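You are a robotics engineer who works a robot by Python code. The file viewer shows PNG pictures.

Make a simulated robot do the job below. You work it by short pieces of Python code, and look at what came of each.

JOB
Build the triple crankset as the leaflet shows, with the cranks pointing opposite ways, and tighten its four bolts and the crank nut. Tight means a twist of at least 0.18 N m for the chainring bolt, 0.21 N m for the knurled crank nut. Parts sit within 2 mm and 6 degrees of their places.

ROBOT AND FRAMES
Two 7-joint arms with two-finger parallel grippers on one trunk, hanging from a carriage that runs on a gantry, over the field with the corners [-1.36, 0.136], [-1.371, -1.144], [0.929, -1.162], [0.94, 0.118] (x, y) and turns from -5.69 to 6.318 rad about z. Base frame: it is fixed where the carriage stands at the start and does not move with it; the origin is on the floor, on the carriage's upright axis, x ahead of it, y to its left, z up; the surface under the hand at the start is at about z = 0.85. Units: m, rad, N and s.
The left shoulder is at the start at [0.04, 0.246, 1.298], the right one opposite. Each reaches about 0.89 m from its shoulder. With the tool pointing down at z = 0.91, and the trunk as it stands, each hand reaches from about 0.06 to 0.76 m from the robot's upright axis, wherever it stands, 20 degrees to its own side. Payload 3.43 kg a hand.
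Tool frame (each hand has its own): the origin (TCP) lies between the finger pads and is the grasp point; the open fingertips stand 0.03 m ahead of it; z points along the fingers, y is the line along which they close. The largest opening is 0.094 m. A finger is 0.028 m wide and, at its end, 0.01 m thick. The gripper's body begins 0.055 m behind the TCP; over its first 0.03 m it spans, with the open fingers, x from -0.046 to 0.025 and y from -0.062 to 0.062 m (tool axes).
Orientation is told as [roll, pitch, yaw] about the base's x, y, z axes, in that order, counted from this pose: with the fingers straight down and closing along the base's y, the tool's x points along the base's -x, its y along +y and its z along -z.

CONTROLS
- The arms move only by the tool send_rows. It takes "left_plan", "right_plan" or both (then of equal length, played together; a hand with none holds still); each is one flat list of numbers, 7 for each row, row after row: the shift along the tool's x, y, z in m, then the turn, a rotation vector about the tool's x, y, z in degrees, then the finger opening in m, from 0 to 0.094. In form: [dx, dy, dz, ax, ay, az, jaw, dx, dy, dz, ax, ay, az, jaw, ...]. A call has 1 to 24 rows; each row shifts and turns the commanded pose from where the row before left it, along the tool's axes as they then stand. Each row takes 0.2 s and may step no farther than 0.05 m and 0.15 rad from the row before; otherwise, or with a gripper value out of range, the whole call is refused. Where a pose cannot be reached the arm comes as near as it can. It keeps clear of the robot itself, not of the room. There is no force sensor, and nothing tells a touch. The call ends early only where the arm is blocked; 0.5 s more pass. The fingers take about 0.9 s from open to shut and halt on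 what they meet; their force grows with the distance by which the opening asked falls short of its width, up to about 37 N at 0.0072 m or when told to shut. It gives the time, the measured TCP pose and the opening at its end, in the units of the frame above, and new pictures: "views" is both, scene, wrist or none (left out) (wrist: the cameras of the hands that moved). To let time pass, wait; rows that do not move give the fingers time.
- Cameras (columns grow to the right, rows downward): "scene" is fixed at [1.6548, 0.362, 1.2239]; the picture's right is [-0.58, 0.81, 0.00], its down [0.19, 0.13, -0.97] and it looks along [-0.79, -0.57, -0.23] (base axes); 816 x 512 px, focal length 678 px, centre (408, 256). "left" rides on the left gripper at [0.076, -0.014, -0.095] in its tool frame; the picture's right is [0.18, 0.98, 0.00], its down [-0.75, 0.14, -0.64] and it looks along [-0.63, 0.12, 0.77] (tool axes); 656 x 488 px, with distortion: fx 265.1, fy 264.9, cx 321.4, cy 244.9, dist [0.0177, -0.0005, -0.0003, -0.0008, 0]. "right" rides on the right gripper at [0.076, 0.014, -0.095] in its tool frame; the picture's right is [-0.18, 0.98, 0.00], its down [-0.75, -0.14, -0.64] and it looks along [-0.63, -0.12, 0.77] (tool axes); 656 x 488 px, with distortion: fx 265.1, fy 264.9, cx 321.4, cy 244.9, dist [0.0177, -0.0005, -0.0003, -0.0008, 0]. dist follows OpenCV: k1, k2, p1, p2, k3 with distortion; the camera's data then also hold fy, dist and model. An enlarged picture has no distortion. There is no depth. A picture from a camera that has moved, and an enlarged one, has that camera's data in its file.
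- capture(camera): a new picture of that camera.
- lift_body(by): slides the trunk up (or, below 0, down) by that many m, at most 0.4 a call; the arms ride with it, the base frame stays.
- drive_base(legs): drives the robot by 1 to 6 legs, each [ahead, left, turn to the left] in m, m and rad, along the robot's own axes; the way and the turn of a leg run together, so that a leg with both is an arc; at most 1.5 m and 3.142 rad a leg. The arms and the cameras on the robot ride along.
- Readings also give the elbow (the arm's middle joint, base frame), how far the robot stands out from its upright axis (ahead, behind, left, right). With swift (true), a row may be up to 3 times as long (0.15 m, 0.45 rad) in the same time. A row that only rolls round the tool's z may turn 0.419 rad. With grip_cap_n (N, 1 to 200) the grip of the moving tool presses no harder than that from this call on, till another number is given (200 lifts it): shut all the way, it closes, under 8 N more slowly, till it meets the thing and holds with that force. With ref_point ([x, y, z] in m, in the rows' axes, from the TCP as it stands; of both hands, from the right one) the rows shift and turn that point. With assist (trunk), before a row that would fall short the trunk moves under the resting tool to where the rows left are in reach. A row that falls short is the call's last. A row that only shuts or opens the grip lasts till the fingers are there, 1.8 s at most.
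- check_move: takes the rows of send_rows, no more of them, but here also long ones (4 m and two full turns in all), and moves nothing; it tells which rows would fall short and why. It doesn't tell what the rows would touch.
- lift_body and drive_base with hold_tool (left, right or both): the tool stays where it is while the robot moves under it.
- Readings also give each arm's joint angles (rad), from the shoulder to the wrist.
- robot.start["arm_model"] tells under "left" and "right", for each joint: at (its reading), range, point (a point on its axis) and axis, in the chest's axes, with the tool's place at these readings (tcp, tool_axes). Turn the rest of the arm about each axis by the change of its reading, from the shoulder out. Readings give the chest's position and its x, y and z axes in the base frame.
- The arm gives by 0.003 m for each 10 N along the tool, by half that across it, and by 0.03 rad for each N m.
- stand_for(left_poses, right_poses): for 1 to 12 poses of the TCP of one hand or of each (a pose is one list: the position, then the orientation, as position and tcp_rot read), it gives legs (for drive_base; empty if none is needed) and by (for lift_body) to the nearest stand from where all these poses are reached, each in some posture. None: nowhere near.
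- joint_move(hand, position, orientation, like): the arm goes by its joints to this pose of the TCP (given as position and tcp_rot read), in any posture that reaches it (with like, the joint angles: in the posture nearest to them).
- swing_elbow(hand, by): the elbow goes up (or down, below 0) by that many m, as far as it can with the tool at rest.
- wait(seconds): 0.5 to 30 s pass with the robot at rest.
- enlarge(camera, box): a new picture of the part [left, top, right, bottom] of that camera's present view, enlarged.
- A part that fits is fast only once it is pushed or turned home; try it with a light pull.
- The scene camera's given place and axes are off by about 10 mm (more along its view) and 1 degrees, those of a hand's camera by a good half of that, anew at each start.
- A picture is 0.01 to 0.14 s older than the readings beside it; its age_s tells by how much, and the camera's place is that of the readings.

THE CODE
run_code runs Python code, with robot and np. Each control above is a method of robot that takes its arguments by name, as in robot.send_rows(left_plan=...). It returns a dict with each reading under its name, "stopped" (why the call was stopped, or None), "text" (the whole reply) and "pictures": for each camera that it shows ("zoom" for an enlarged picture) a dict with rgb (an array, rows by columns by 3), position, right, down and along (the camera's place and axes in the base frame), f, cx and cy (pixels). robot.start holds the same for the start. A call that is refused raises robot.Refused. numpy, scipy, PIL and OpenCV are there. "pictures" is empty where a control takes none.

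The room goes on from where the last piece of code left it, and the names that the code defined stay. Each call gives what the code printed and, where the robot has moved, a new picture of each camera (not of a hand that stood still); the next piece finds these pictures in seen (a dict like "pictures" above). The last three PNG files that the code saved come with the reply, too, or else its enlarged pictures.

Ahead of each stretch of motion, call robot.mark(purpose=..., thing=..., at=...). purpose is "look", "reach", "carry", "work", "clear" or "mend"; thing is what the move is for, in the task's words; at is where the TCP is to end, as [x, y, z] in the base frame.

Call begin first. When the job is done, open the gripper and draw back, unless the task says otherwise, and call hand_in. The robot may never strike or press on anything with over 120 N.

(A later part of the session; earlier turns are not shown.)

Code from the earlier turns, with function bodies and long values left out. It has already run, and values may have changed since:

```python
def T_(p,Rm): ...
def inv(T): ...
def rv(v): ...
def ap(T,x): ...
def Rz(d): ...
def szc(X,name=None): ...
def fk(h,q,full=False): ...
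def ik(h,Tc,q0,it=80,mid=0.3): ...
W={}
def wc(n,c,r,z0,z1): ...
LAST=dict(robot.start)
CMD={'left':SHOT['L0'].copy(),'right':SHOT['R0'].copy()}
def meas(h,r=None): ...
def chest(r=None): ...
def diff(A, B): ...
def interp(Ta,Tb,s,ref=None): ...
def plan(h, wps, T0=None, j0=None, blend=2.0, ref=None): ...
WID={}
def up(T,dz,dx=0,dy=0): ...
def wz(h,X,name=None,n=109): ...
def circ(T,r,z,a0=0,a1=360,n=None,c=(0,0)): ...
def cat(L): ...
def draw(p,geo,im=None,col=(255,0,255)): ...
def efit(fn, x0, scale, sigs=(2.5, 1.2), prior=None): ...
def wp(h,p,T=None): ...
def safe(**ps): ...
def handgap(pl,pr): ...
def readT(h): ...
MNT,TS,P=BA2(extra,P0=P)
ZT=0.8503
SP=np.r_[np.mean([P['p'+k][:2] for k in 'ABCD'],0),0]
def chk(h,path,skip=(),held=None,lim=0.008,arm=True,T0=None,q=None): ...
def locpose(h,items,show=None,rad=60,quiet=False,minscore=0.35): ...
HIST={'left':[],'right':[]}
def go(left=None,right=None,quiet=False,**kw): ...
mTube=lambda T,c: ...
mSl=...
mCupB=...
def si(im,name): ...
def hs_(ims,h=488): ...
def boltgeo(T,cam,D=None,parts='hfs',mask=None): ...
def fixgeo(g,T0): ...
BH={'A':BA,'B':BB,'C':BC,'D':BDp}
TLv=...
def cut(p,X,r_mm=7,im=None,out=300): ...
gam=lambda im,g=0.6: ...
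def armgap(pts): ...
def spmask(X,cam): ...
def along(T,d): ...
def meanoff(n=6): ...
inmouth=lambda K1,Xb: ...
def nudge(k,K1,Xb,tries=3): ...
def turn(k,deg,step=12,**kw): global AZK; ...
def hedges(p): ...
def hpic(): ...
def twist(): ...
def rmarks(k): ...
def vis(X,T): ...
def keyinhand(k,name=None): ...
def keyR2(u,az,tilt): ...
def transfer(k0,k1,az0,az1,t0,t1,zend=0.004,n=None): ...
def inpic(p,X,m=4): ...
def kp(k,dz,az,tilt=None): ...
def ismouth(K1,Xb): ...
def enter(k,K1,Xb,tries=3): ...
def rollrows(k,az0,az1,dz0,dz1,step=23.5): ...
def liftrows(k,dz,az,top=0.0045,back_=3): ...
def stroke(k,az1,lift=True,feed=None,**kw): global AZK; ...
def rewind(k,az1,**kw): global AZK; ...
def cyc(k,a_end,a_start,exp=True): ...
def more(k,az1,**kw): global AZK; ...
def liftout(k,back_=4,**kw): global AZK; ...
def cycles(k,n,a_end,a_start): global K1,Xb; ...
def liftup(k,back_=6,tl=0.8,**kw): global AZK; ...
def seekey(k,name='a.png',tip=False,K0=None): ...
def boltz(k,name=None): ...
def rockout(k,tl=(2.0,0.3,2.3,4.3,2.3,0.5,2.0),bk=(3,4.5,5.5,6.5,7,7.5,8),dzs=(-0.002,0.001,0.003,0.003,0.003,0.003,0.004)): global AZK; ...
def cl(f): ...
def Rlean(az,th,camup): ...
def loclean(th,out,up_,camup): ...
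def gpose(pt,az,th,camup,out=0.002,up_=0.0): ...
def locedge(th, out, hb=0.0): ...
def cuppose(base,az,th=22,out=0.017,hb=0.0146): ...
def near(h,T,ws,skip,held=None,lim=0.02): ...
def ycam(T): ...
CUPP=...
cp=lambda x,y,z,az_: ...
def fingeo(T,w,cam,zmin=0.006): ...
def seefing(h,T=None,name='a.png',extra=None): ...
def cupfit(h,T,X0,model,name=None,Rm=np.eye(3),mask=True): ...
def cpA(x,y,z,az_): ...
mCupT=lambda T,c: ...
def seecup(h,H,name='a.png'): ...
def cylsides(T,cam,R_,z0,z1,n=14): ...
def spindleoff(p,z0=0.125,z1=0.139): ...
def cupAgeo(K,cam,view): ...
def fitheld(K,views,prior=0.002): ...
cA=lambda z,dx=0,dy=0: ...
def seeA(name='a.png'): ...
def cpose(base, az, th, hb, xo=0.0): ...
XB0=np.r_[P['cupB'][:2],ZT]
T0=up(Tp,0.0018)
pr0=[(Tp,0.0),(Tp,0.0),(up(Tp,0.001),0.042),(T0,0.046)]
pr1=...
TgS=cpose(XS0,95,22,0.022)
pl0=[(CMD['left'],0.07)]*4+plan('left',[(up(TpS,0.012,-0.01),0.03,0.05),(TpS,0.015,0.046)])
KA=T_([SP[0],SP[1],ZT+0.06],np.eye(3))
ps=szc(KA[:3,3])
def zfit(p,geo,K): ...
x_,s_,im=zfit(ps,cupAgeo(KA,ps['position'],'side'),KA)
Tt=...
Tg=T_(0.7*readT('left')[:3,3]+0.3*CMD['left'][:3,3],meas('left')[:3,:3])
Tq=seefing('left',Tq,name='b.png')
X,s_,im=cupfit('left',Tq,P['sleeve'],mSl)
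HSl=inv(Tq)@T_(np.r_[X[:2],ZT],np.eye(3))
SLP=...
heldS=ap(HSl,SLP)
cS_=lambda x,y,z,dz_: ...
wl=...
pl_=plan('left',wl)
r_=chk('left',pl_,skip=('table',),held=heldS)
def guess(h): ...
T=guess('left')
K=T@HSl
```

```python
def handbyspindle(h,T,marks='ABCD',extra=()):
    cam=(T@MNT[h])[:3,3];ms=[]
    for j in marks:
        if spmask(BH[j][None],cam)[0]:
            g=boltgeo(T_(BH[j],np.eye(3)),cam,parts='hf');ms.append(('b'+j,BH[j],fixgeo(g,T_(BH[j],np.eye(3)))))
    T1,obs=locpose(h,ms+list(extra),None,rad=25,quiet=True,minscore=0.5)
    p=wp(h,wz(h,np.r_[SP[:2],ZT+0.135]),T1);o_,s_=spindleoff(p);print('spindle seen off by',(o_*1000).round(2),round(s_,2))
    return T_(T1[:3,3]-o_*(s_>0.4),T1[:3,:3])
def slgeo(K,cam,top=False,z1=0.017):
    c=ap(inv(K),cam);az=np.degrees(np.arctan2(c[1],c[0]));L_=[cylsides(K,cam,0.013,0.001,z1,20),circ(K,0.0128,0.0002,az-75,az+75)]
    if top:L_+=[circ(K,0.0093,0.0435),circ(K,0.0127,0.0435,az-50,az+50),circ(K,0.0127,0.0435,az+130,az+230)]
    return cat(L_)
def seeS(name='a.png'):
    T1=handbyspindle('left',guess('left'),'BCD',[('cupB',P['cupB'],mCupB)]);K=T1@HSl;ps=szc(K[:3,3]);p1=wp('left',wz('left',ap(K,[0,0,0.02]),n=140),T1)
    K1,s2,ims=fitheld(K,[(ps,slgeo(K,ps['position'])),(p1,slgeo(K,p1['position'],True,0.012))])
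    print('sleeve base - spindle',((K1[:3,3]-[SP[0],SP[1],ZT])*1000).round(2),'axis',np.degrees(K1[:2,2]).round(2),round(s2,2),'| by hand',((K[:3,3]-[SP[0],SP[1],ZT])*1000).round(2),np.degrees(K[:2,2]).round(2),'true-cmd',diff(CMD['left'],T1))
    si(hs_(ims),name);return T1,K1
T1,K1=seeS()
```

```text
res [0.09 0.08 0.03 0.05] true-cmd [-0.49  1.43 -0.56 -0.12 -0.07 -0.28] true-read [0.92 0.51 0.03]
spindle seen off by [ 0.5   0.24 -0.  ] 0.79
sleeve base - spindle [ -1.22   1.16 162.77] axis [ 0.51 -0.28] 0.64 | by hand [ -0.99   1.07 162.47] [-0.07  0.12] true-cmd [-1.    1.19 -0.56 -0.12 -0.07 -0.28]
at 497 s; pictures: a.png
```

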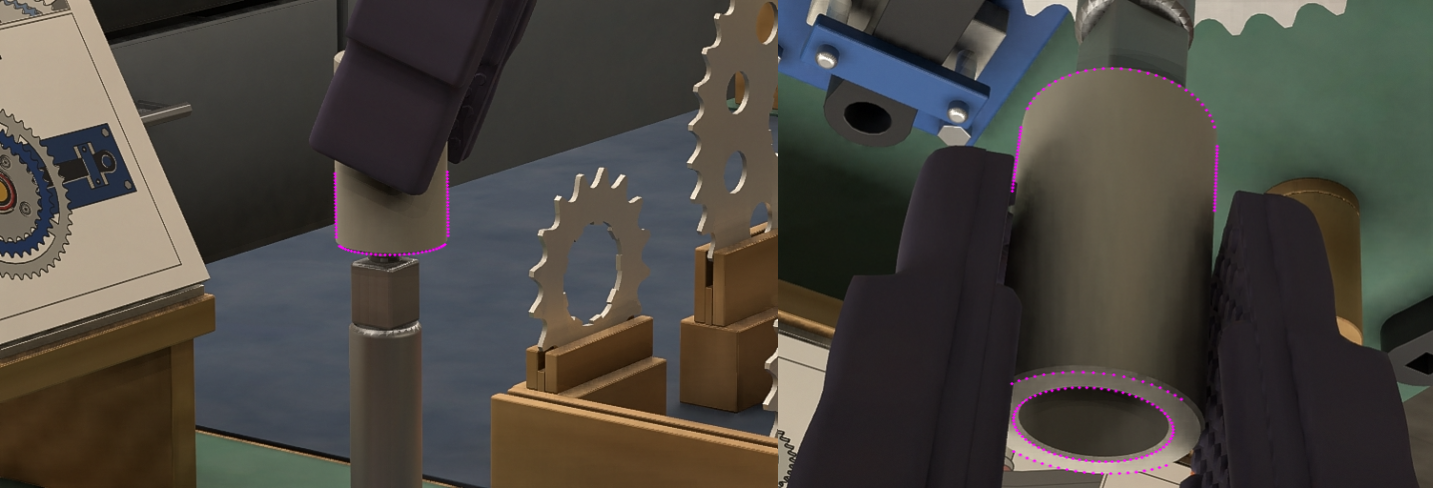

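```python
def upright(K):return rv(np.cross(K[:3,2],[0,0,1.]))@K[:3,:3]
HSl=inv(T1)@interp(T1@HSl,K1,0.7);HIST['left'][-1]['true']=T1.copy()
CMD['left']=T_(0.7*T1[:3,3]+0.3*CMD['left'][:3,3],T1[:3,:3]);RS=upright(T1@HSl)
cS=lambda z:T_([SP[0],SP[1],ZT+z],RS)@inv(HSl)
go(left=[(cS(0.1615),0.0),(cS(0.159),0.0),(cS(0.1555),0.0)])
T1,K1=seeS()
```

```text
left pos [ 0.9487 -0.1574  1.0543] read-cmd [-0.5  -0.02 -0.07 -0.35 -0.04  0.22] w 0.025 q [ 1.18  0.33 -1.63  2.02 -1.15 -0.56  1.86] elb [0.969 0.223 1.308]
res [0.11 0.09 0.03 0.08] true-cmd [-0.05  0.88 -0.32 -0.38 -0.07  0.08] true-read [ 0.45  0.9  -0.25]
spindle seen off by [ 0.51  0.24 -0.  ] 0.82
sleeve base - spindle [ -0.52   0.35 155.52] axis [-0.63  0.56] 0.58 | by hand [ -0.49   0.31 155.26] [-0.07  0.38] true-cmd [-0.56  0.63 -0.32 -0.38 -0.07  0.08]
at 498 s; pictures: scene, left, a.png
```

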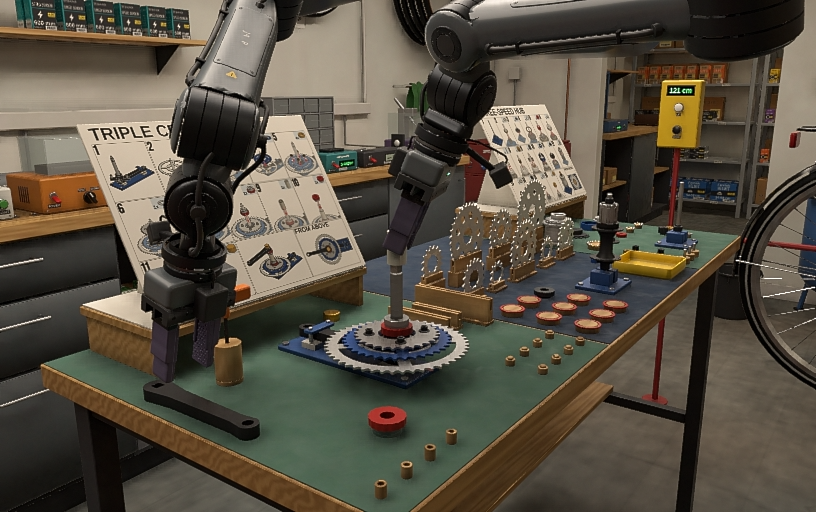

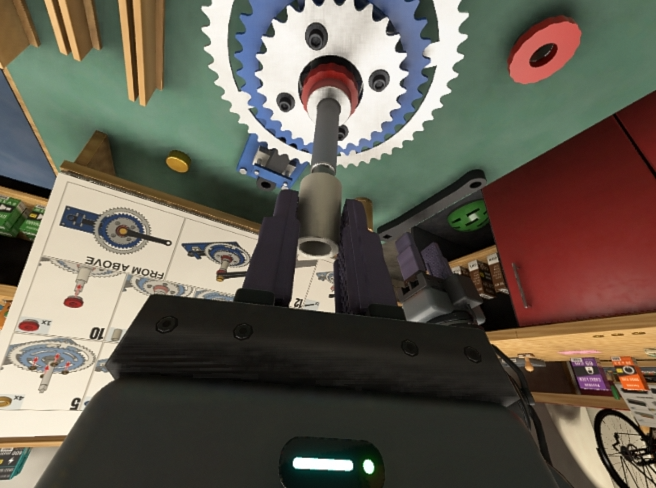

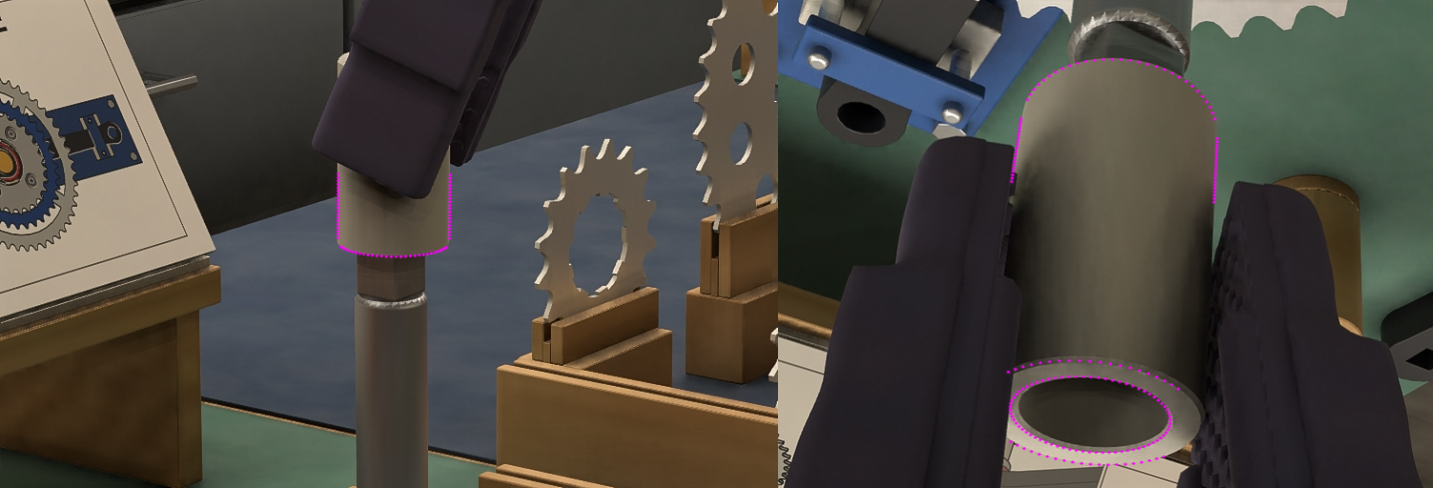

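```python
HSl=inv(T1)@interp(T1@HSl,K1,0.5);HIST['left'][-1]['true']=T1.copy()
CMD['left']=interp(CMD['left'],T1,0.6);RS=upright(T1@HSl)
go(left=[(cS(0.152),0.0),(cS(0.146),0.0),(cS(0.1415),0.0),(cS(0.137),0.0)])
T1,K1=seeS()
```

```text
left pos [ 0.9491 -0.157   1.035 ] read-cmd [ 0.18  0.27 -0.05  0.09  0.04  0.04] w 0.025 q [ 1.15  0.32 -1.65  1.98 -1.12 -0.58  1.81] elb [0.96  0.227 1.297]
res [0.13 0.07 0.07 0.08] true-cmd [ 0.39  0.44 -0.17  0.08  0.13 -0.06] true-read [ 0.22  0.17 -0.12]
spindle seen off by [ 0.43  0.2  -0.  ] 0.23
sleeve base - spindle [  0.1    0.69 136.95] axis [ 0.61 -0.13] 0.64 | by hand [  0.27   0.5  136.81] [ 0.13 -0.08] true-cmd [ 0.39  0.44 -0.17  0.08  0.13 -0.06]
at 500 s; pictures: scene, left, a.png
```

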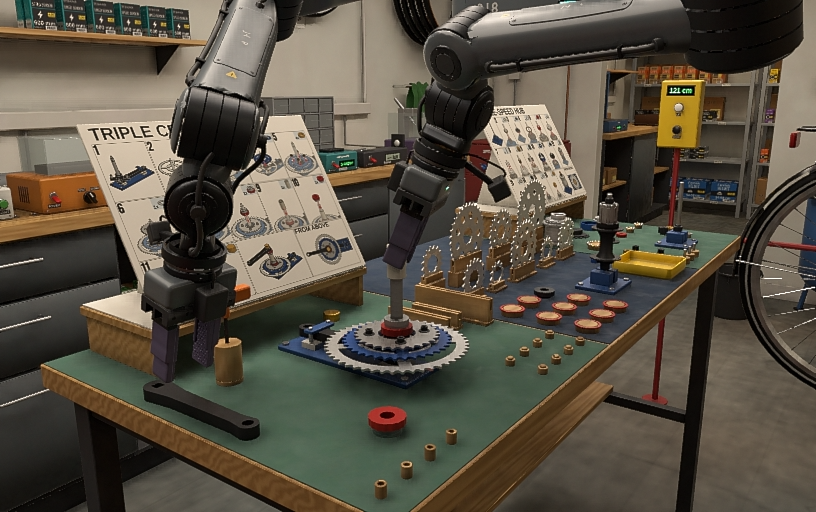

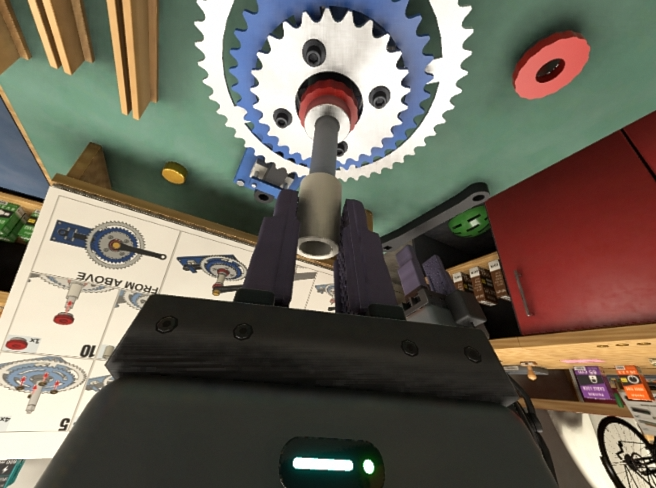

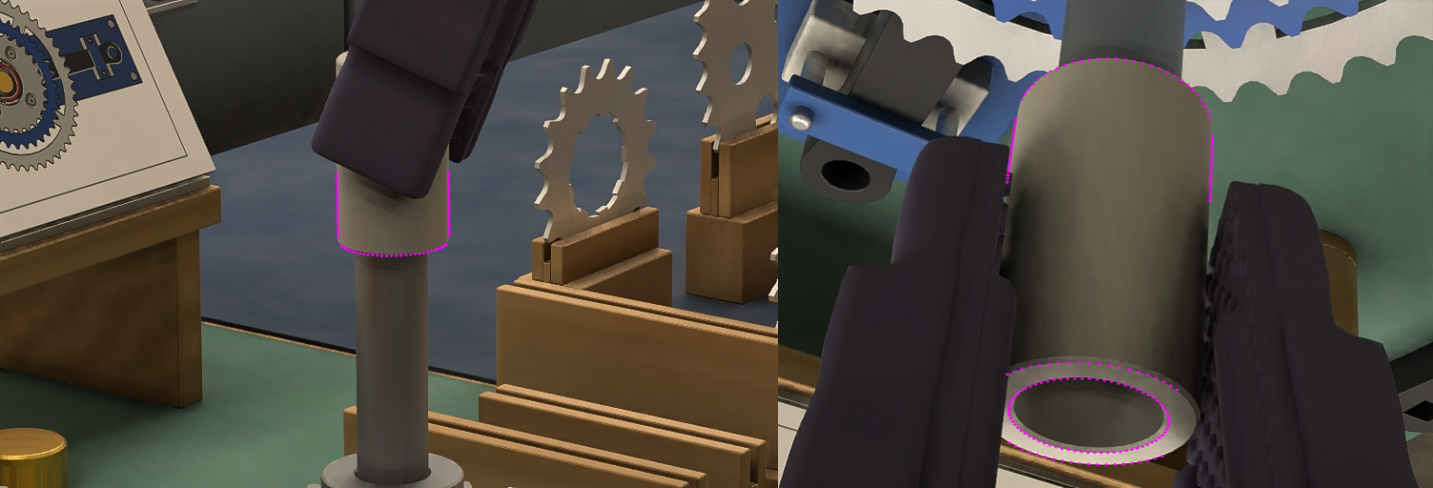

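```python
CMD['left']=T_(CMD['left'][:3,3]+[0,0.0003,0],CMD['left'][:3,:3])
pl_=plan('left',[(cS(0.086),0.016),(cS(0.0785),0.006)],blend=1.0)
print(chk('left',pl_,skip=('table',)))
go(left=pl_)
K=guess('left')@HSl;ps=szc(K[:3,3]);x_,s_,im=zfit(ps,slgeo(K,ps['position']),K);print('sleeve base z',(K[2,3]-ZT+x_[1])*1000,s_);si(im,'a.png')
```

```text
left 6 rows; near: [(3.7, 1, 'fing', 'spindle')] | arm gap 0.094 thread, ik err 0.0000, margin 0.37 [ 1.06  0.33 -1.73  1.86 -0.94 -0.62  1.62]
(3.7, np.float64(0.09438530673995632), np.float64(1.1548902662963553e-07))
left pos [ 0.9489 -0.1575  0.9792] read-cmd [ 0.09  0.39  1.57  0.1   0.01 -0.08] w 0.025 q [ 1.07  0.33 -1.73  1.86 -0.94 -0.62  1.62] elb [0.949 0.223 1.274]
sleeve base z 78.47719446116491 0.6327049488217936
at 501 s; pictures: scene, left, a.png
```

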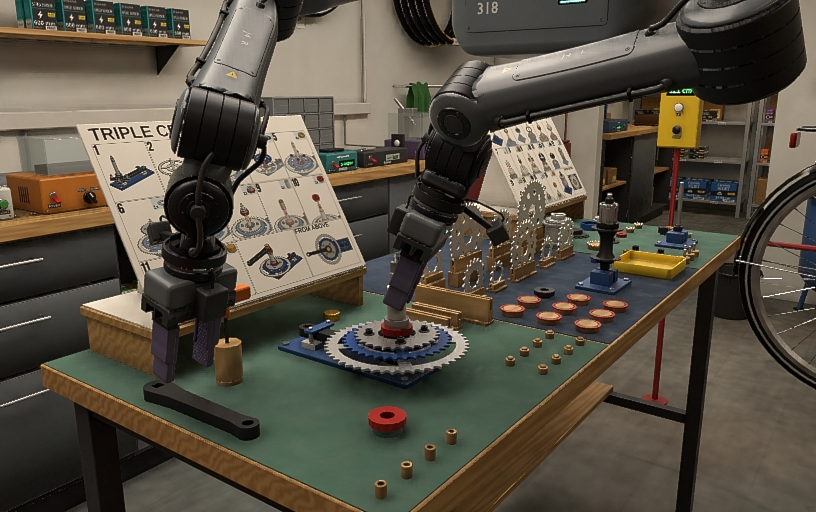

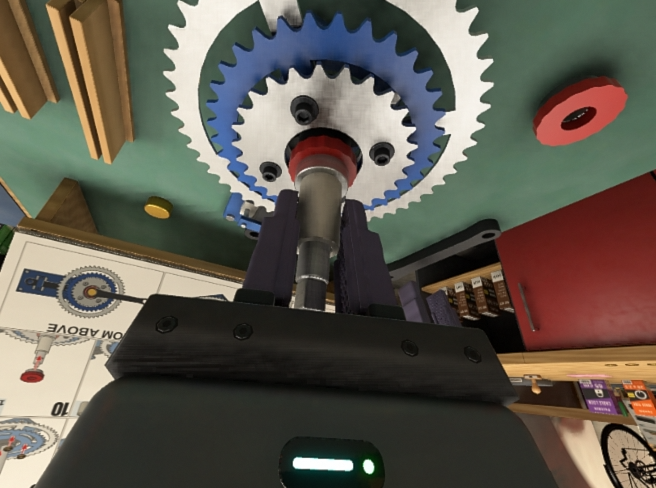

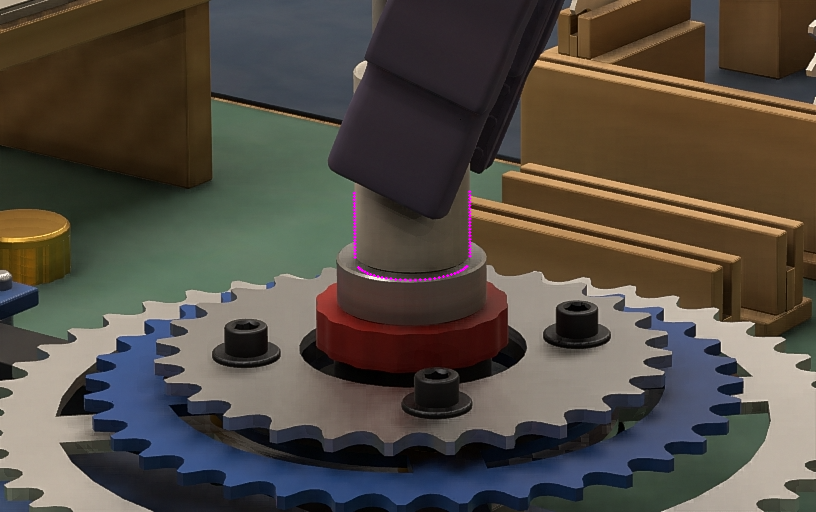

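```python
wc('sleeveon',SP[:2],0.013,0.0795,0.1235);T0=up(CMD['left'],0.0015)
TgB=cpose(XB0,105,22,0.0105,0.002);TpB=along(TgB,-0.035)
pl0=[(up(CMD['left'],0.0008),0.036),(T0,0.044)]
pl1=plan('left',[(up(along(T0,-0.025),0,-0.004,0.014),0.02,0.05),(up(TpB,0.055,-0.05,0.0),0.042,0.06),(TpB,0.03,0.06)],T0=T0,j0=0.044)
WID['left']=0;r_=chk('left',pl0[1:]+pl1,skip=('sleeveon',));print(handgap(pl1,[(CMD['right'],0.046)]))
assert r_[0]>2 and safe(left=pl0+pl1)
robot.mark(purpose='clear',thing='sleeve, on the first cup',at=list(map(float,T0[:3,3])));go(left=pl0,quiet=True)
robot.mark(purpose='reach',thing='second bearing cup',at=list(map(float,TgB[:3,3])));go(left=pl1)
KS=T_([SP[0],SP[1],ZT+0.08],np.eye(3));ps=szc(KS[:3,3]+[0,0,0.02]);c_=ps['position']-KS[:3,3];az_=np.degrees(np.arctan2(c_[1],c_[0]))
x_,s_,im=zfit(ps,cat([cylsides(KS,ps['position'],0.013,0.003,0.042),circ(KS,0.0127,0.0435,az_-70,az_+70),circ(KS,0.013,0.043,az_-70,az_+70)]),KS);print('sleeve side, base z',x_*1000+[0,80],s_);si(im,'a.png')
Tg=guess('left');X,s_,im=cupfit('left',Tg,P['cupB'],mCupB);print(((X-P['cupB'])*1000).round(2),s_);Tq=seefing('left',T_(Tg[:3,3]-(X-P['cupB']),Tg[:3,:3]),name='b.png')
```

```text
left 11 rows; near: [(2.2, 0, 'fing', 'spindle'), (6.7, 0, 'fing', 'thread')] | arm gap 0.096 thread, ik err 0.0000, margin 0.50 [ 1.1   0.47 -1.74  1.47 -0.76 -0.23  1.11]
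0.17742859155490048
left pos [ 1.0858 -0.0532  0.9214] read-cmd [-0.62  2.27 -0.85  0.29 -0.13 -0.09] w 0.0595 q [ 1.09  0.48 -1.73  1.48 -0.77 -0.24  1.1 ] elb [0.938 0.27  1.285]
sleeve side, base z [-0.0213 80.0902] 0.350526599155126
[ 0.24 -0.28  0.63] 0.5637225447174488
finger fit [-0.1   0.03  0.26] 0.78 true-cmd [-0.57  1.9  -0.67  0.32 -0.08 -0.11]
at 505 s; pictures: scene, left, a.png, b.png
```

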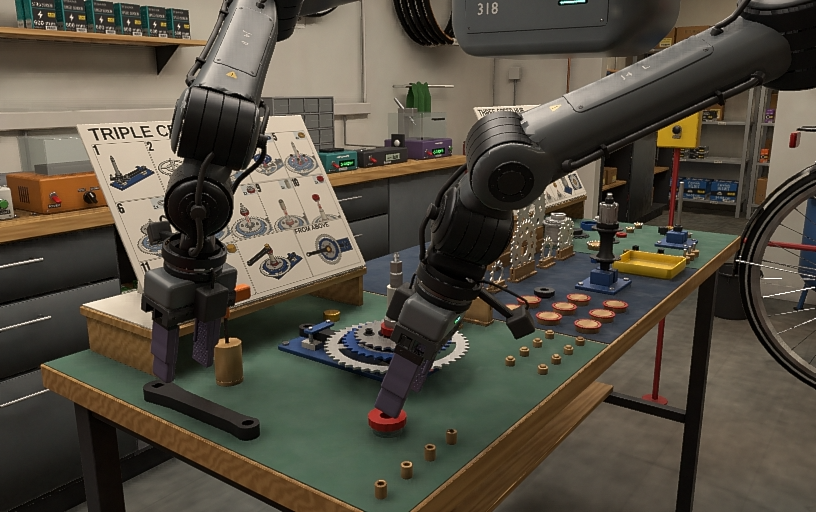

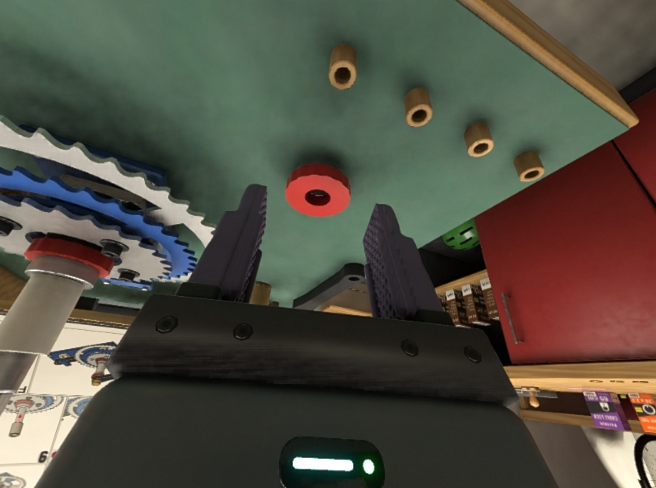

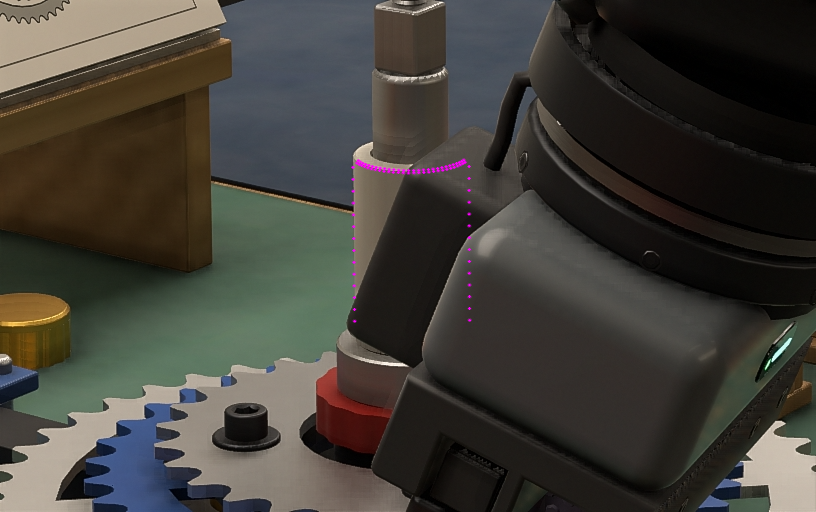

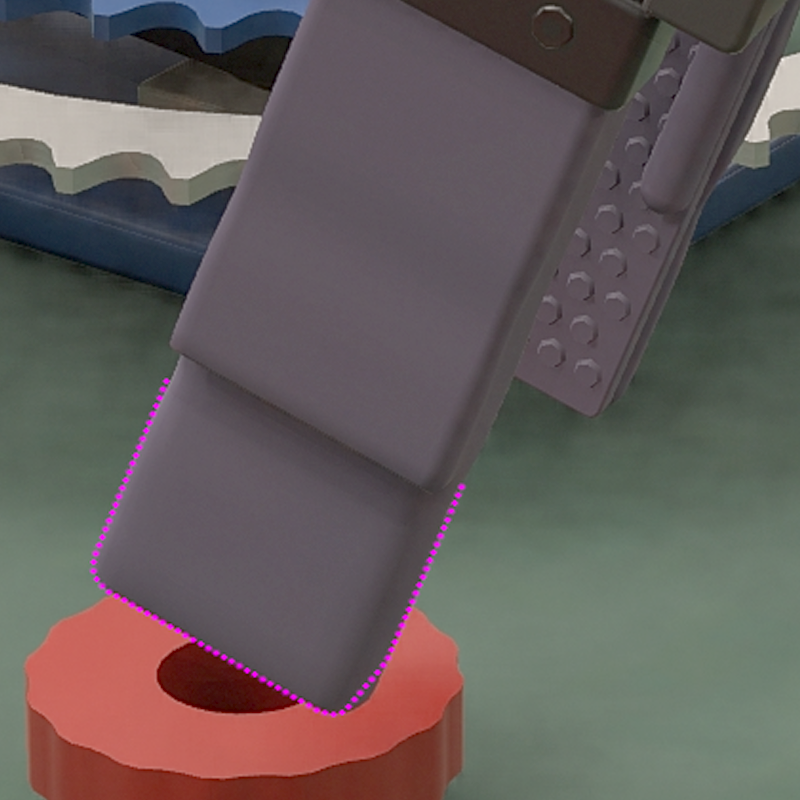

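```python
HIST['left'][-1]['true']=Tq.copy();CMD['left']=T_(0.6*Tq[:3,3]+0.4*CMD['left'][:3,3],Tq[:3,:3])
pl_=plan('left',[(TgB,0.013,0.056)],blend=1.0);print(chk('left',pl_,skip=('cupB',)))
go(left=pl_+[(TgB,0.0)],grip_cap_n=16);WID['left']=LAST['left_width']
Tq=seefing('left',guess('left'),name='b.png');X,s_,im=cupfit('left',Tq,P['cupB'],mCupB);print(((X-P['cupB'])*1000).round(2),s_)
HB_=inv(Tq)@T_(np.r_[X[:2],ZT],np.eye(3));print((HB_[:3,3]*1000).round(2))
CMD['left']=T_(0.6*Tq[:3,3]+0.4*CMD['left'][:3,3],Tq[:3,:3])
CBP=CUPP*[1,1,-1]+[0,0,0.0196];heldB=ap(HB_,CBP);W.pop('cupB')
cB_=lambda x,y,z,dz_:T_([x,y,ZT+z],Rz(dz_))@inv(HB_)
wl=[(cB_(X[0],X[1],0.03,0),0.02),(cB_(1.07,-0.09,0.12,2),0.042),(cB_(1.0,-0.135,0.187,6),0.042),(cB_(SP[0],SP[1],0.186,8),0.03),(cB_(SP[0],SP[1],0.163,8),0.012)]
pl_=plan('left',wl);r_=chk('left',pl_,skip=('table',),held=heldB);print(handgap(pl_,[(CMD['right'],0.046)]))
assert r_[0]>3 and r_[1]>0.03 and 0.040<LAST['left_width']<0.046 and safe(left=pl_)
robot.mark(purpose='carry',thing='second bearing cup onto the spindle',at=list(map(float,cB_(SP[0],SP[1],0.1235,8)[:3,3])))
go(left=pl_)
T=guess('left');K=T@HB_
si(hs_([gam(szc(K[:3,3])['rgb'],0.7),gam(wz('left',K[:3,3],n=150)['rgb'],0.7)]),'a.png')
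```

```text
left 4 rows; near: [(6.0, 3, 'fing', 'table')] | arm gap 0.147 thread, ik err 0.0000, margin 0.70 [ 1.05  0.4  -1.75  1.36 -0.72 -0.21  1.06]
(6.0, np.float64(0.14731262687974905), np.float64(8.856013305421837e-08))
left pos [ 1.092  -0.0677  0.8913] read-cmd [ 1.51  0.47  0.92  0.06 -0.2  -0.13] w 0.043 q [ 1.05  0.4  -1.76  1.36 -0.71 -0.21  1.06] elb [0.938 0.249 1.271]
finger fit [-0.07 -0.03  0.32] 0.64 true-cmd [ 1.18  0.3   1.26  0.09 -0.14 -0.22]
[1.37 0.35 0.34] 0.6163700684648787
[ 6.37  0.12 40.91]
left 13 rows; near: [] | arm gap 0.149 thread, ik err 0.0000, margin 0.26 [ 1.21  0.3  -1.66  2.02 -1.16 -0.57  1.95]
0.14168987494718588
left pos [ 0.95   -0.1593  1.054 ] read-cmd [ 1.47 -0.39  0.14 -0.37 -0.09  0.29] w 0.0431 q [ 1.21  0.3  -1.66  2.02 -1.15 -0.57  1.94] elb [0.972 0.216 1.317]
at 510 s; pictures: scene, left, b.png, a.png
```

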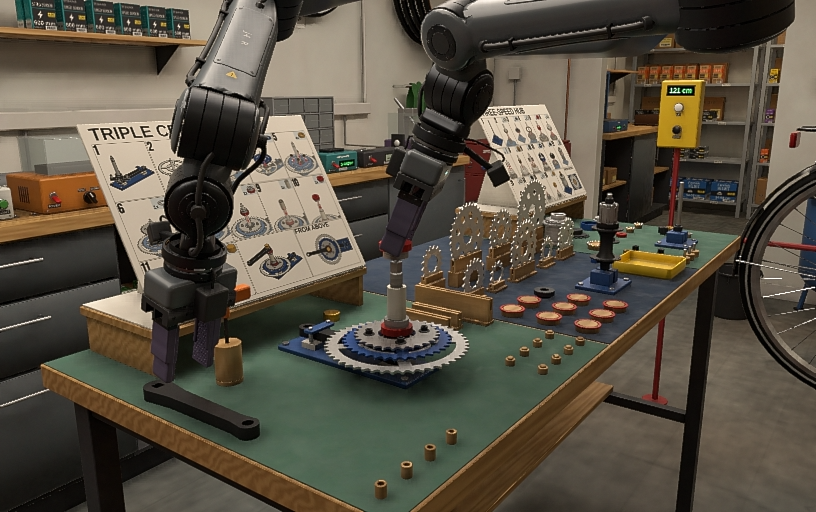

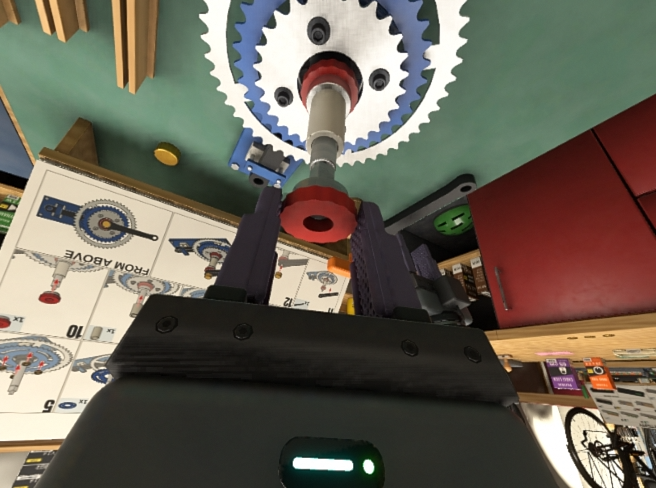

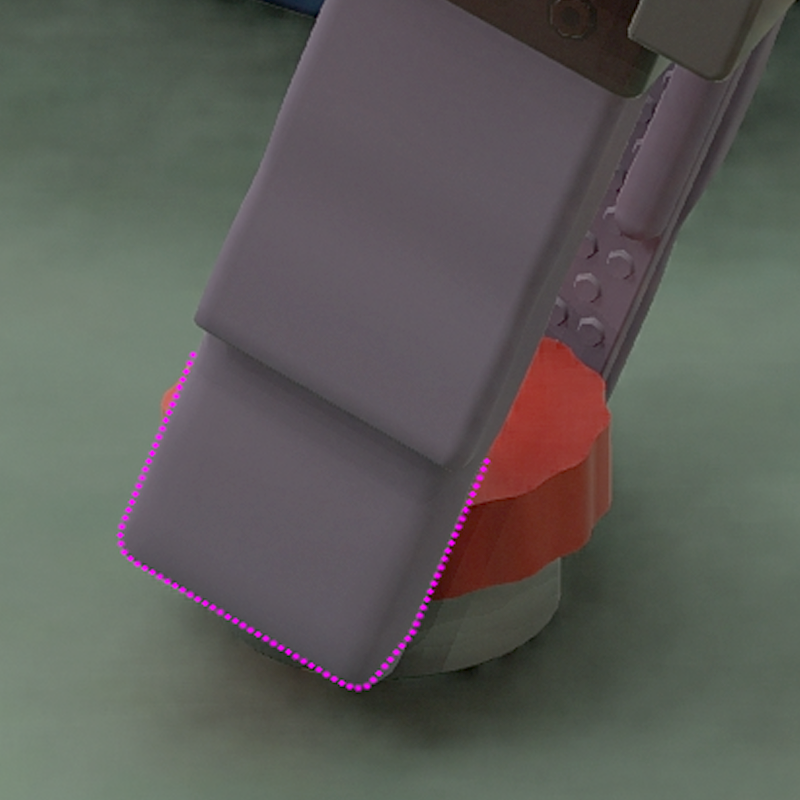

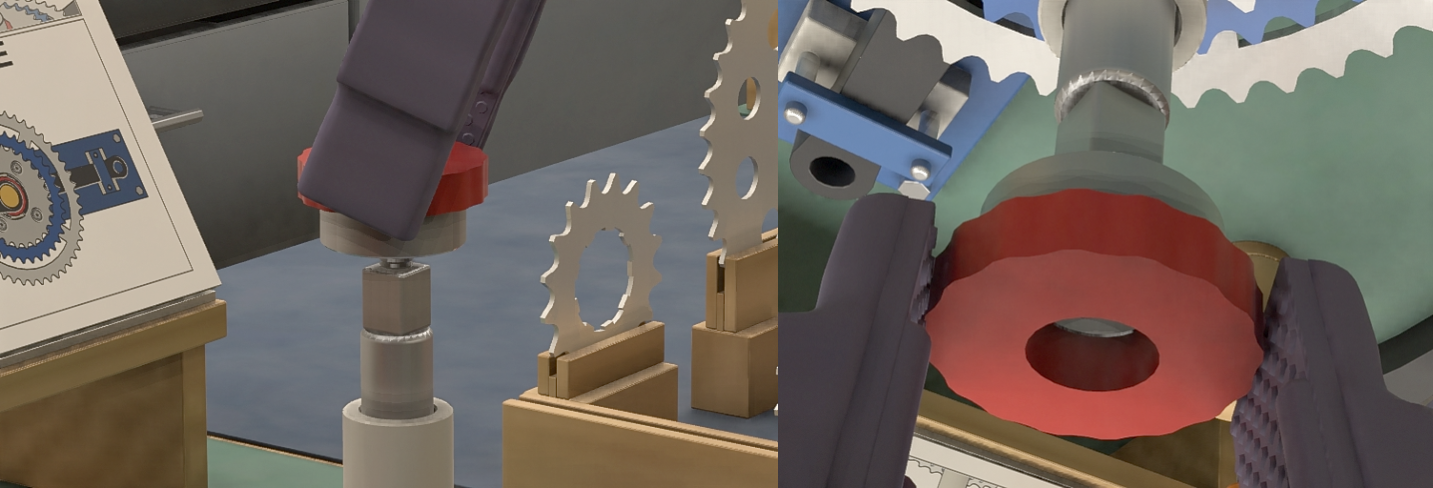

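```python
def cbgeo(K,cam,top=False):
    c=ap(inv(K),cam);az=np.degrees(np.arctan2(c[1],c[0]));L_=[cylsides(K,cam,0.017,0.0008,0.006 if top else 0.009,14),circ(K,0.0168,0.0002,az-75,az+75)]
    if top:L_+=[circ(K,0.009,0.0196)]
    return cat(L_)
def seeB(name='a.png'):
    T1=handbyspindle('left',guess('left'),'BCD');K=T1@HB_;ps=szc(K[:3,3]);p1=wp('left',wz('left',ap(K,[0,0,0.01]),n=120),T1)
    K1,s2,ims=fitheld(K,[(ps,cbgeo(K,ps['position'])),(p1,cbgeo(K,p1['position'],True))])
    print('cup base - spindle',((K1[:3,3]-[SP[0],SP[1],ZT])*1000).round(2),'axis',np.degrees(K1[:2,2]).round(2),round(s2,2),'| by hand',((K[:3,3]-[SP[0],SP[1],ZT])*1000).round(2),np.degrees(K[:2,2]).round(2),'true-cmd',diff(CMD['left'],T1))
    si(hs_(ims),name);return T1,K1
T1,K1=seeB()
```

```text
res [0.03 0.05 0.04] true-cmd [ 1.03 -0.04  1.23 -0.39 -0.1   0.26] true-read [-0.44  0.35  1.08]
spindle seen off by [ 0.37  0.2  -0.  ] 0.78
cup base - spindle [  0.7   -0.31 164.36] axis [-0.5  -1.07] 0.59 | by hand [  0.77  -0.5  164.29] [-0.1   0.39] true-cmd [ 0.66 -0.24  1.23 -0.39 -0.1   0.26]
at 510 s; pictures: a.png
```

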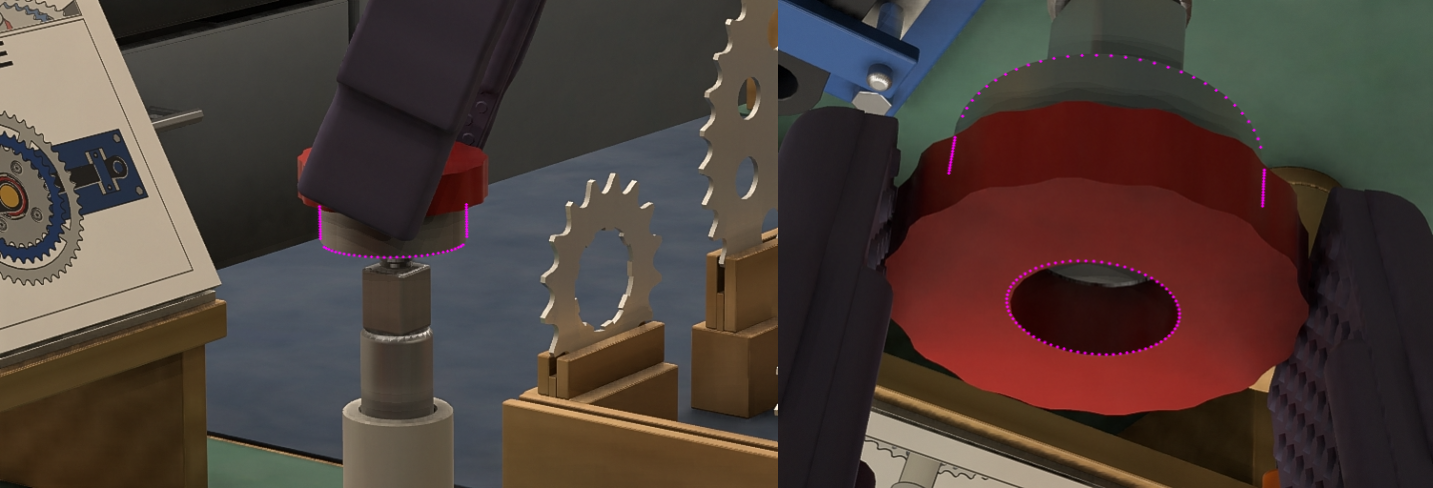

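```python
HB_=inv(T1)@interp(T1@HB_,K1,0.6);HIST['left'][-1]['true']=T1.copy()
CMD['left']=T_(0.65*T1[:3,3]+0.35*CMD['left'][:3,3],T1[:3,:3]);RB=upright(T1@HB_)
cB=lambda z:T_([SP[0],SP[1],ZT+z],RB)@inv(HB_)
go(left=[(cB(0.1615),0.0),(cB(0.1585),0.0),(cB(0.155),0.0)])
T1,K1=seeB()
```

```text
left pos [ 0.9484 -0.1579  1.0449] read-cmd [ 0.05  0.06 -0.94  0.18  0.18  0.05] w 0.0431 q [ 1.19  0.31 -1.67  2.   -1.12 -0.58  1.91] elb [0.97  0.219 1.308]
res [0.05 0.02 0.05] true-cmd [0.56 0.63 0.32 0.15 0.18 0.02] true-read [0.51 0.57 1.25]
spindle seen off by [ 0.47  0.25 -0.  ] 0.53
cup base - spindle [ -0.28   0.4  155.27] axis [ 1.28 -0.34] 0.55 | by hand [ -0.04   0.48 155.28] [ 0.18 -0.15] true-cmd [0.08 0.38 0.32 0.15 0.18 0.02]
at 511 s; pictures: scene, left, a.png
```

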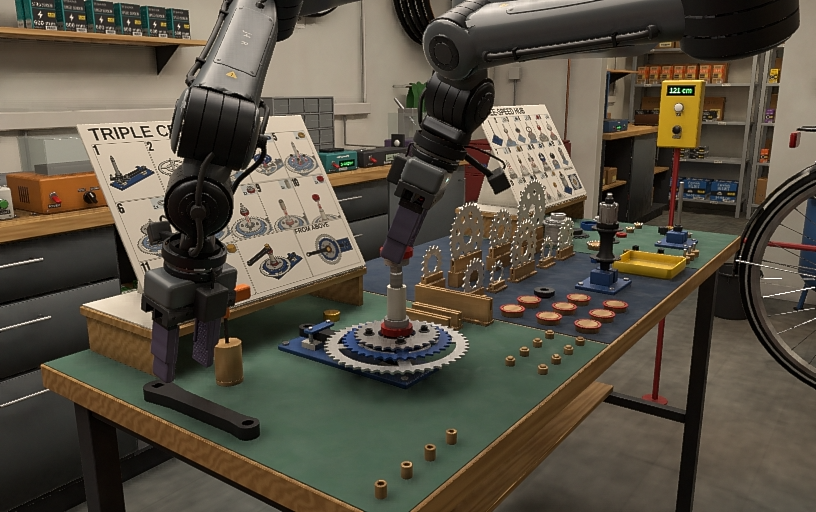

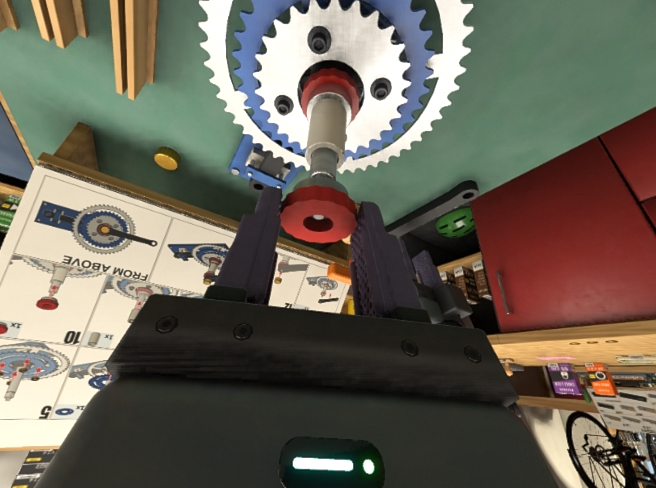

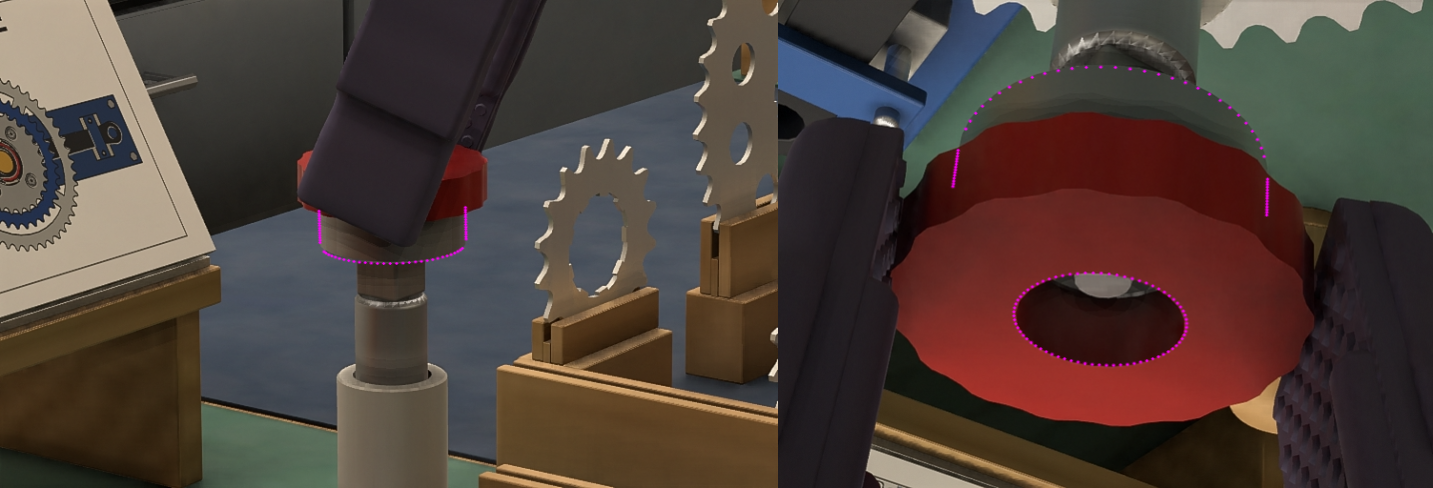

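```python
HB_=inv(T1)@interp(T1@HB_,K1,0.4);CMD['left']=interp(CMD['left'],T1,0.5);RB=upright(T1@HB_)
go(left=[(cB(0.151),0.0),(cB(0.1455),0.0),(cB(0.1415),0.0),(cB(0.137),0.0)])
K=guess('left')@HB_;ps=szc(K[:3,3]);x_,s_,im=zfit(ps,cbgeo(K,ps['position']),K);zb=(K[2,3]-ZT+x_[1]);print('cup base z',zb*1000,s_)
if zb<0.1395 and diff(CMD['left'],readT('left'))[2]<2:
    go(left=[(cB(0.130),0.0),(cB(0.125),0.0),(cB(0.1222),0.0)])
    K=guess('left')@HB_;ps=szc(K[:3,3]);x_,s_,im=zfit(ps,cbgeo(K,ps['position']),K);zb=(K[2,3]-ZT+x_[1]);print('cup base z',zb*1000,s_)
si(im,'a.png')
```

```text
left pos [ 0.9485 -0.1602  1.0273] read-cmd [ 0.83 -1.5  -0.52  0.35 -0.09  0.06] w 0.0431 q [ 1.16  0.31 -1.69  1.97 -1.07 -0.61  1.85] elb [0.966 0.22  1.299]
cup base z 137.85635360291573 0.5328145821744126
left pos [ 0.9488 -0.1597  1.0134] read-cmd [ 0.46 -1.14  0.62  0.23 -0.26  0.04] w 0.0431 q [ 1.13  0.32 -1.71  1.95 -1.03 -0.63  1.81] elb [0.957 0.221 1.289]
cup base z 124.2785713669082 0.4663474618490196
at 513 s; pictures: scene, left, a.png
```

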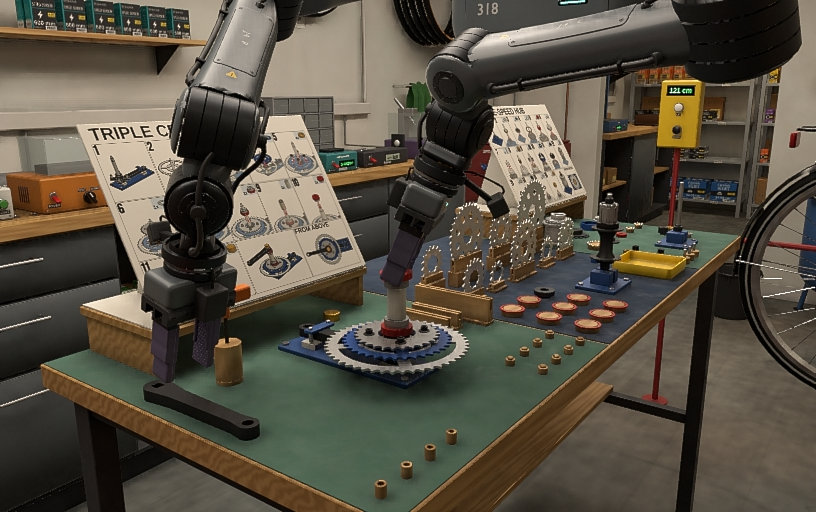

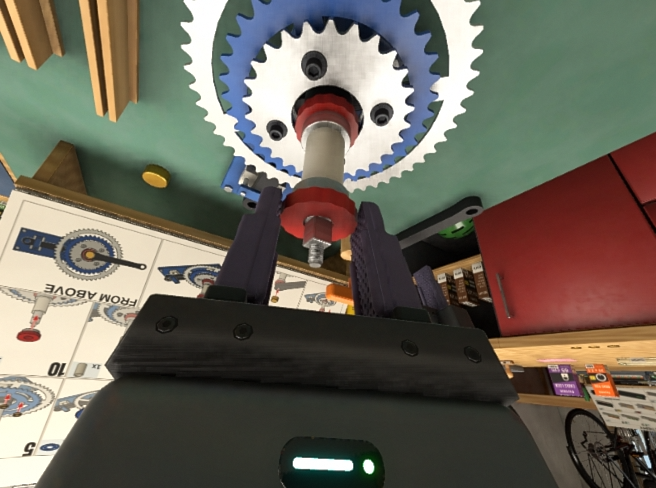

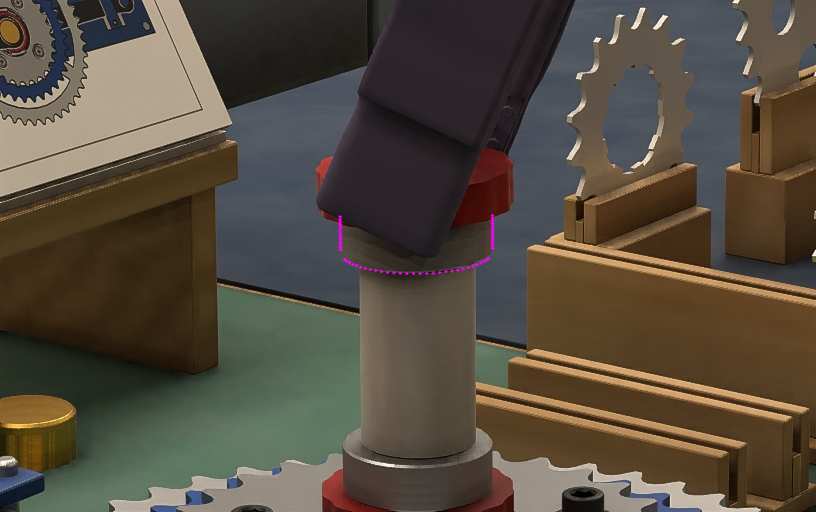

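```python
wc('cupBon',SP[:2],0.017,0.124,0.137);wc('cupBfl',SP[:2],0.022,0.136,0.144)
print(P.get('nut'));XN0=np.r_[0.8396,-0.390,ZT];C0=chest()
qL=np.array(LAST['left_joint angles']);qR=np.array([1.5,0.5,-2.0,2.0,-1.1,-0.2,-1.5])
for th in (15,20,26):
  for az_ in (75,90,105):
    for xo in (-0.004,):
        T=cpose(XN0,az_,th,0.0018+(0.014-xo)*np.sin(np.radians(th)),xo);o=[]
        for h,q0 in (('left',qL),('right',qR)):
            q_,e_,m_=ik(h,inv(C0)@T,q0,it=100,mid=0.3);ag=armgap(ap(C0,fk(h,q_,True)[1]));o.append('%s m%.2f e%.3f gap %.3f %s %s'%(h[0],m_,e_,ag[0],ag[1],np.round(q_,1)))
        print(th,az_,o,near('right',T,(0.045,0.026),('nut','table')))
pn=szc(XN0+[0,0,0.01]);si(gam(cut(pn,XN0+[0,0,0.007],30,out=700)[0],0.7),'a.png')
```

```text
None
15 75 ['l m0.02 e0.000 gap 0.063 thread [ 0.3 -0.4 -1.2  1.  -0.8 -1.1  0.1]', 'r m0.27 e0.000 gap 0.025 leaflet [ 1.   0.8 -2.1  2.  -1.2 -0.7 -1.6]'] [('fing:shelf', -2.3), ('body:leaflet', 0.8), ('fing:leaflet', 1.7), ('body:shelf', 16.6)]
15 90 ['l m0.06 e0.000 gap 0.068 leaflet [ 0.3 -0.3 -1.3  1.  -0.7 -1.1  0.4]', 'r m0.26 e0.000 gap 0.019 leaflet [ 1.   0.8 -2.   2.  -1.2 -0.8 -1.8]'] [('body:leaflet', 4.2), ('fing:shelf', 5.9), ('fing:leaflet', 11.5), ('body:shelf', 19.8)]
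15 105 ['l m0.08 e0.000 gap 0.066 leaflet [ 0.3 -0.3 -1.3  1.1 -0.5 -1.2  0.6]', 'r m0.29 e0.000 gap 0.010 leaflet [ 0.9  0.8 -2.   2.  -1.2 -0.9 -2.1]'] [('fing:shelf', -2.3), ('body:leaflet', 0.8), ('fing:leaflet', 1.7), ('body:shelf', 16.6)]
20 75 ['l m0.08 e0.000 gap 0.051 thread [ 0.4 -0.3 -1.3  1.  -0.9 -0.9  0.3]', 'r m0.23 e0.000 gap 0.043 leaflet [ 1.2  0.6 -2.2  1.9 -1.2 -0.6 -1.4]'] [('fing:shelf', 0.2), ('fing:leaflet', 6.9), ('body:leaflet', 9.4), ('body:shelf', 18.9)]
20 90 ['l m0.13 e0.000 gap 0.061 thread [ 0.4 -0.3 -1.3  1.1 -0.7 -1.   0.5]', 'r m0.21 e0.000 gap 0.040 leaflet [ 1.1  0.6 -2.2  2.  -1.3 -0.7 -1.6]'] [('fing:shelf', 9.4), ('body:leaflet', 13.0), ('fing:leaflet', 16.3)]
20 105 ['l m0.15 e0.000 gap 0.079 leaflet [ 0.3 -0.3 -1.4  1.2 -0.5 -1.1  0.6]', 'r m0.20 e0.000 gap 0.028 leaflet [ 1.1  0.6 -2.2  2.  -1.3 -0.9 -1.8]'] [('fing:shelf', 0.2), ('fing:leaflet', 6.9), ('body:leaflet', 9.4), ('body:shelf', 18.9)]
26 75 ['l m0.15 e0.000 gap 0.039 thread [ 0.5 -0.3 -1.4  1.1 -0.8 -0.7  0.4]', 'r m0.20 e0.000 gap 0.073 leaflet [ 1.2  0.4 -2.3  1.9 -1.3 -0.5 -1.3]'] [('fing:shelf', 4.0), ('fing:leaflet', 12.3), ('body:leaflet', 19.2)]
26 90 ['l m0.20 e0.000 gap 0.051 thread [ 0.4 -0.2 -1.4  1.2 -0.7 -0.9  0.5]', 'r m0.17 e0.000 gap 0.076 leaflet [ 1.2  0.4 -2.4  1.9 -1.3 -0.6 -1.4]'] [('fing:shelf', 13.0)]
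26 105 ['l m0.22 e0.000 gap 0.076 thread [ 0.4 -0.2 -1.5  1.3 -0.4 -1.   0.6]', 'r m0.13 e0.000 gap 0.074 leaflet [ 1.2  0.4 -2.4  2.  -1.3 -0.8 -1.5]'] [('fing:shelf', 4.0), ('fing:leaflet', 12.3), ('body:leaflet', 19.2)]
at 513 s; pictures: a.png
```

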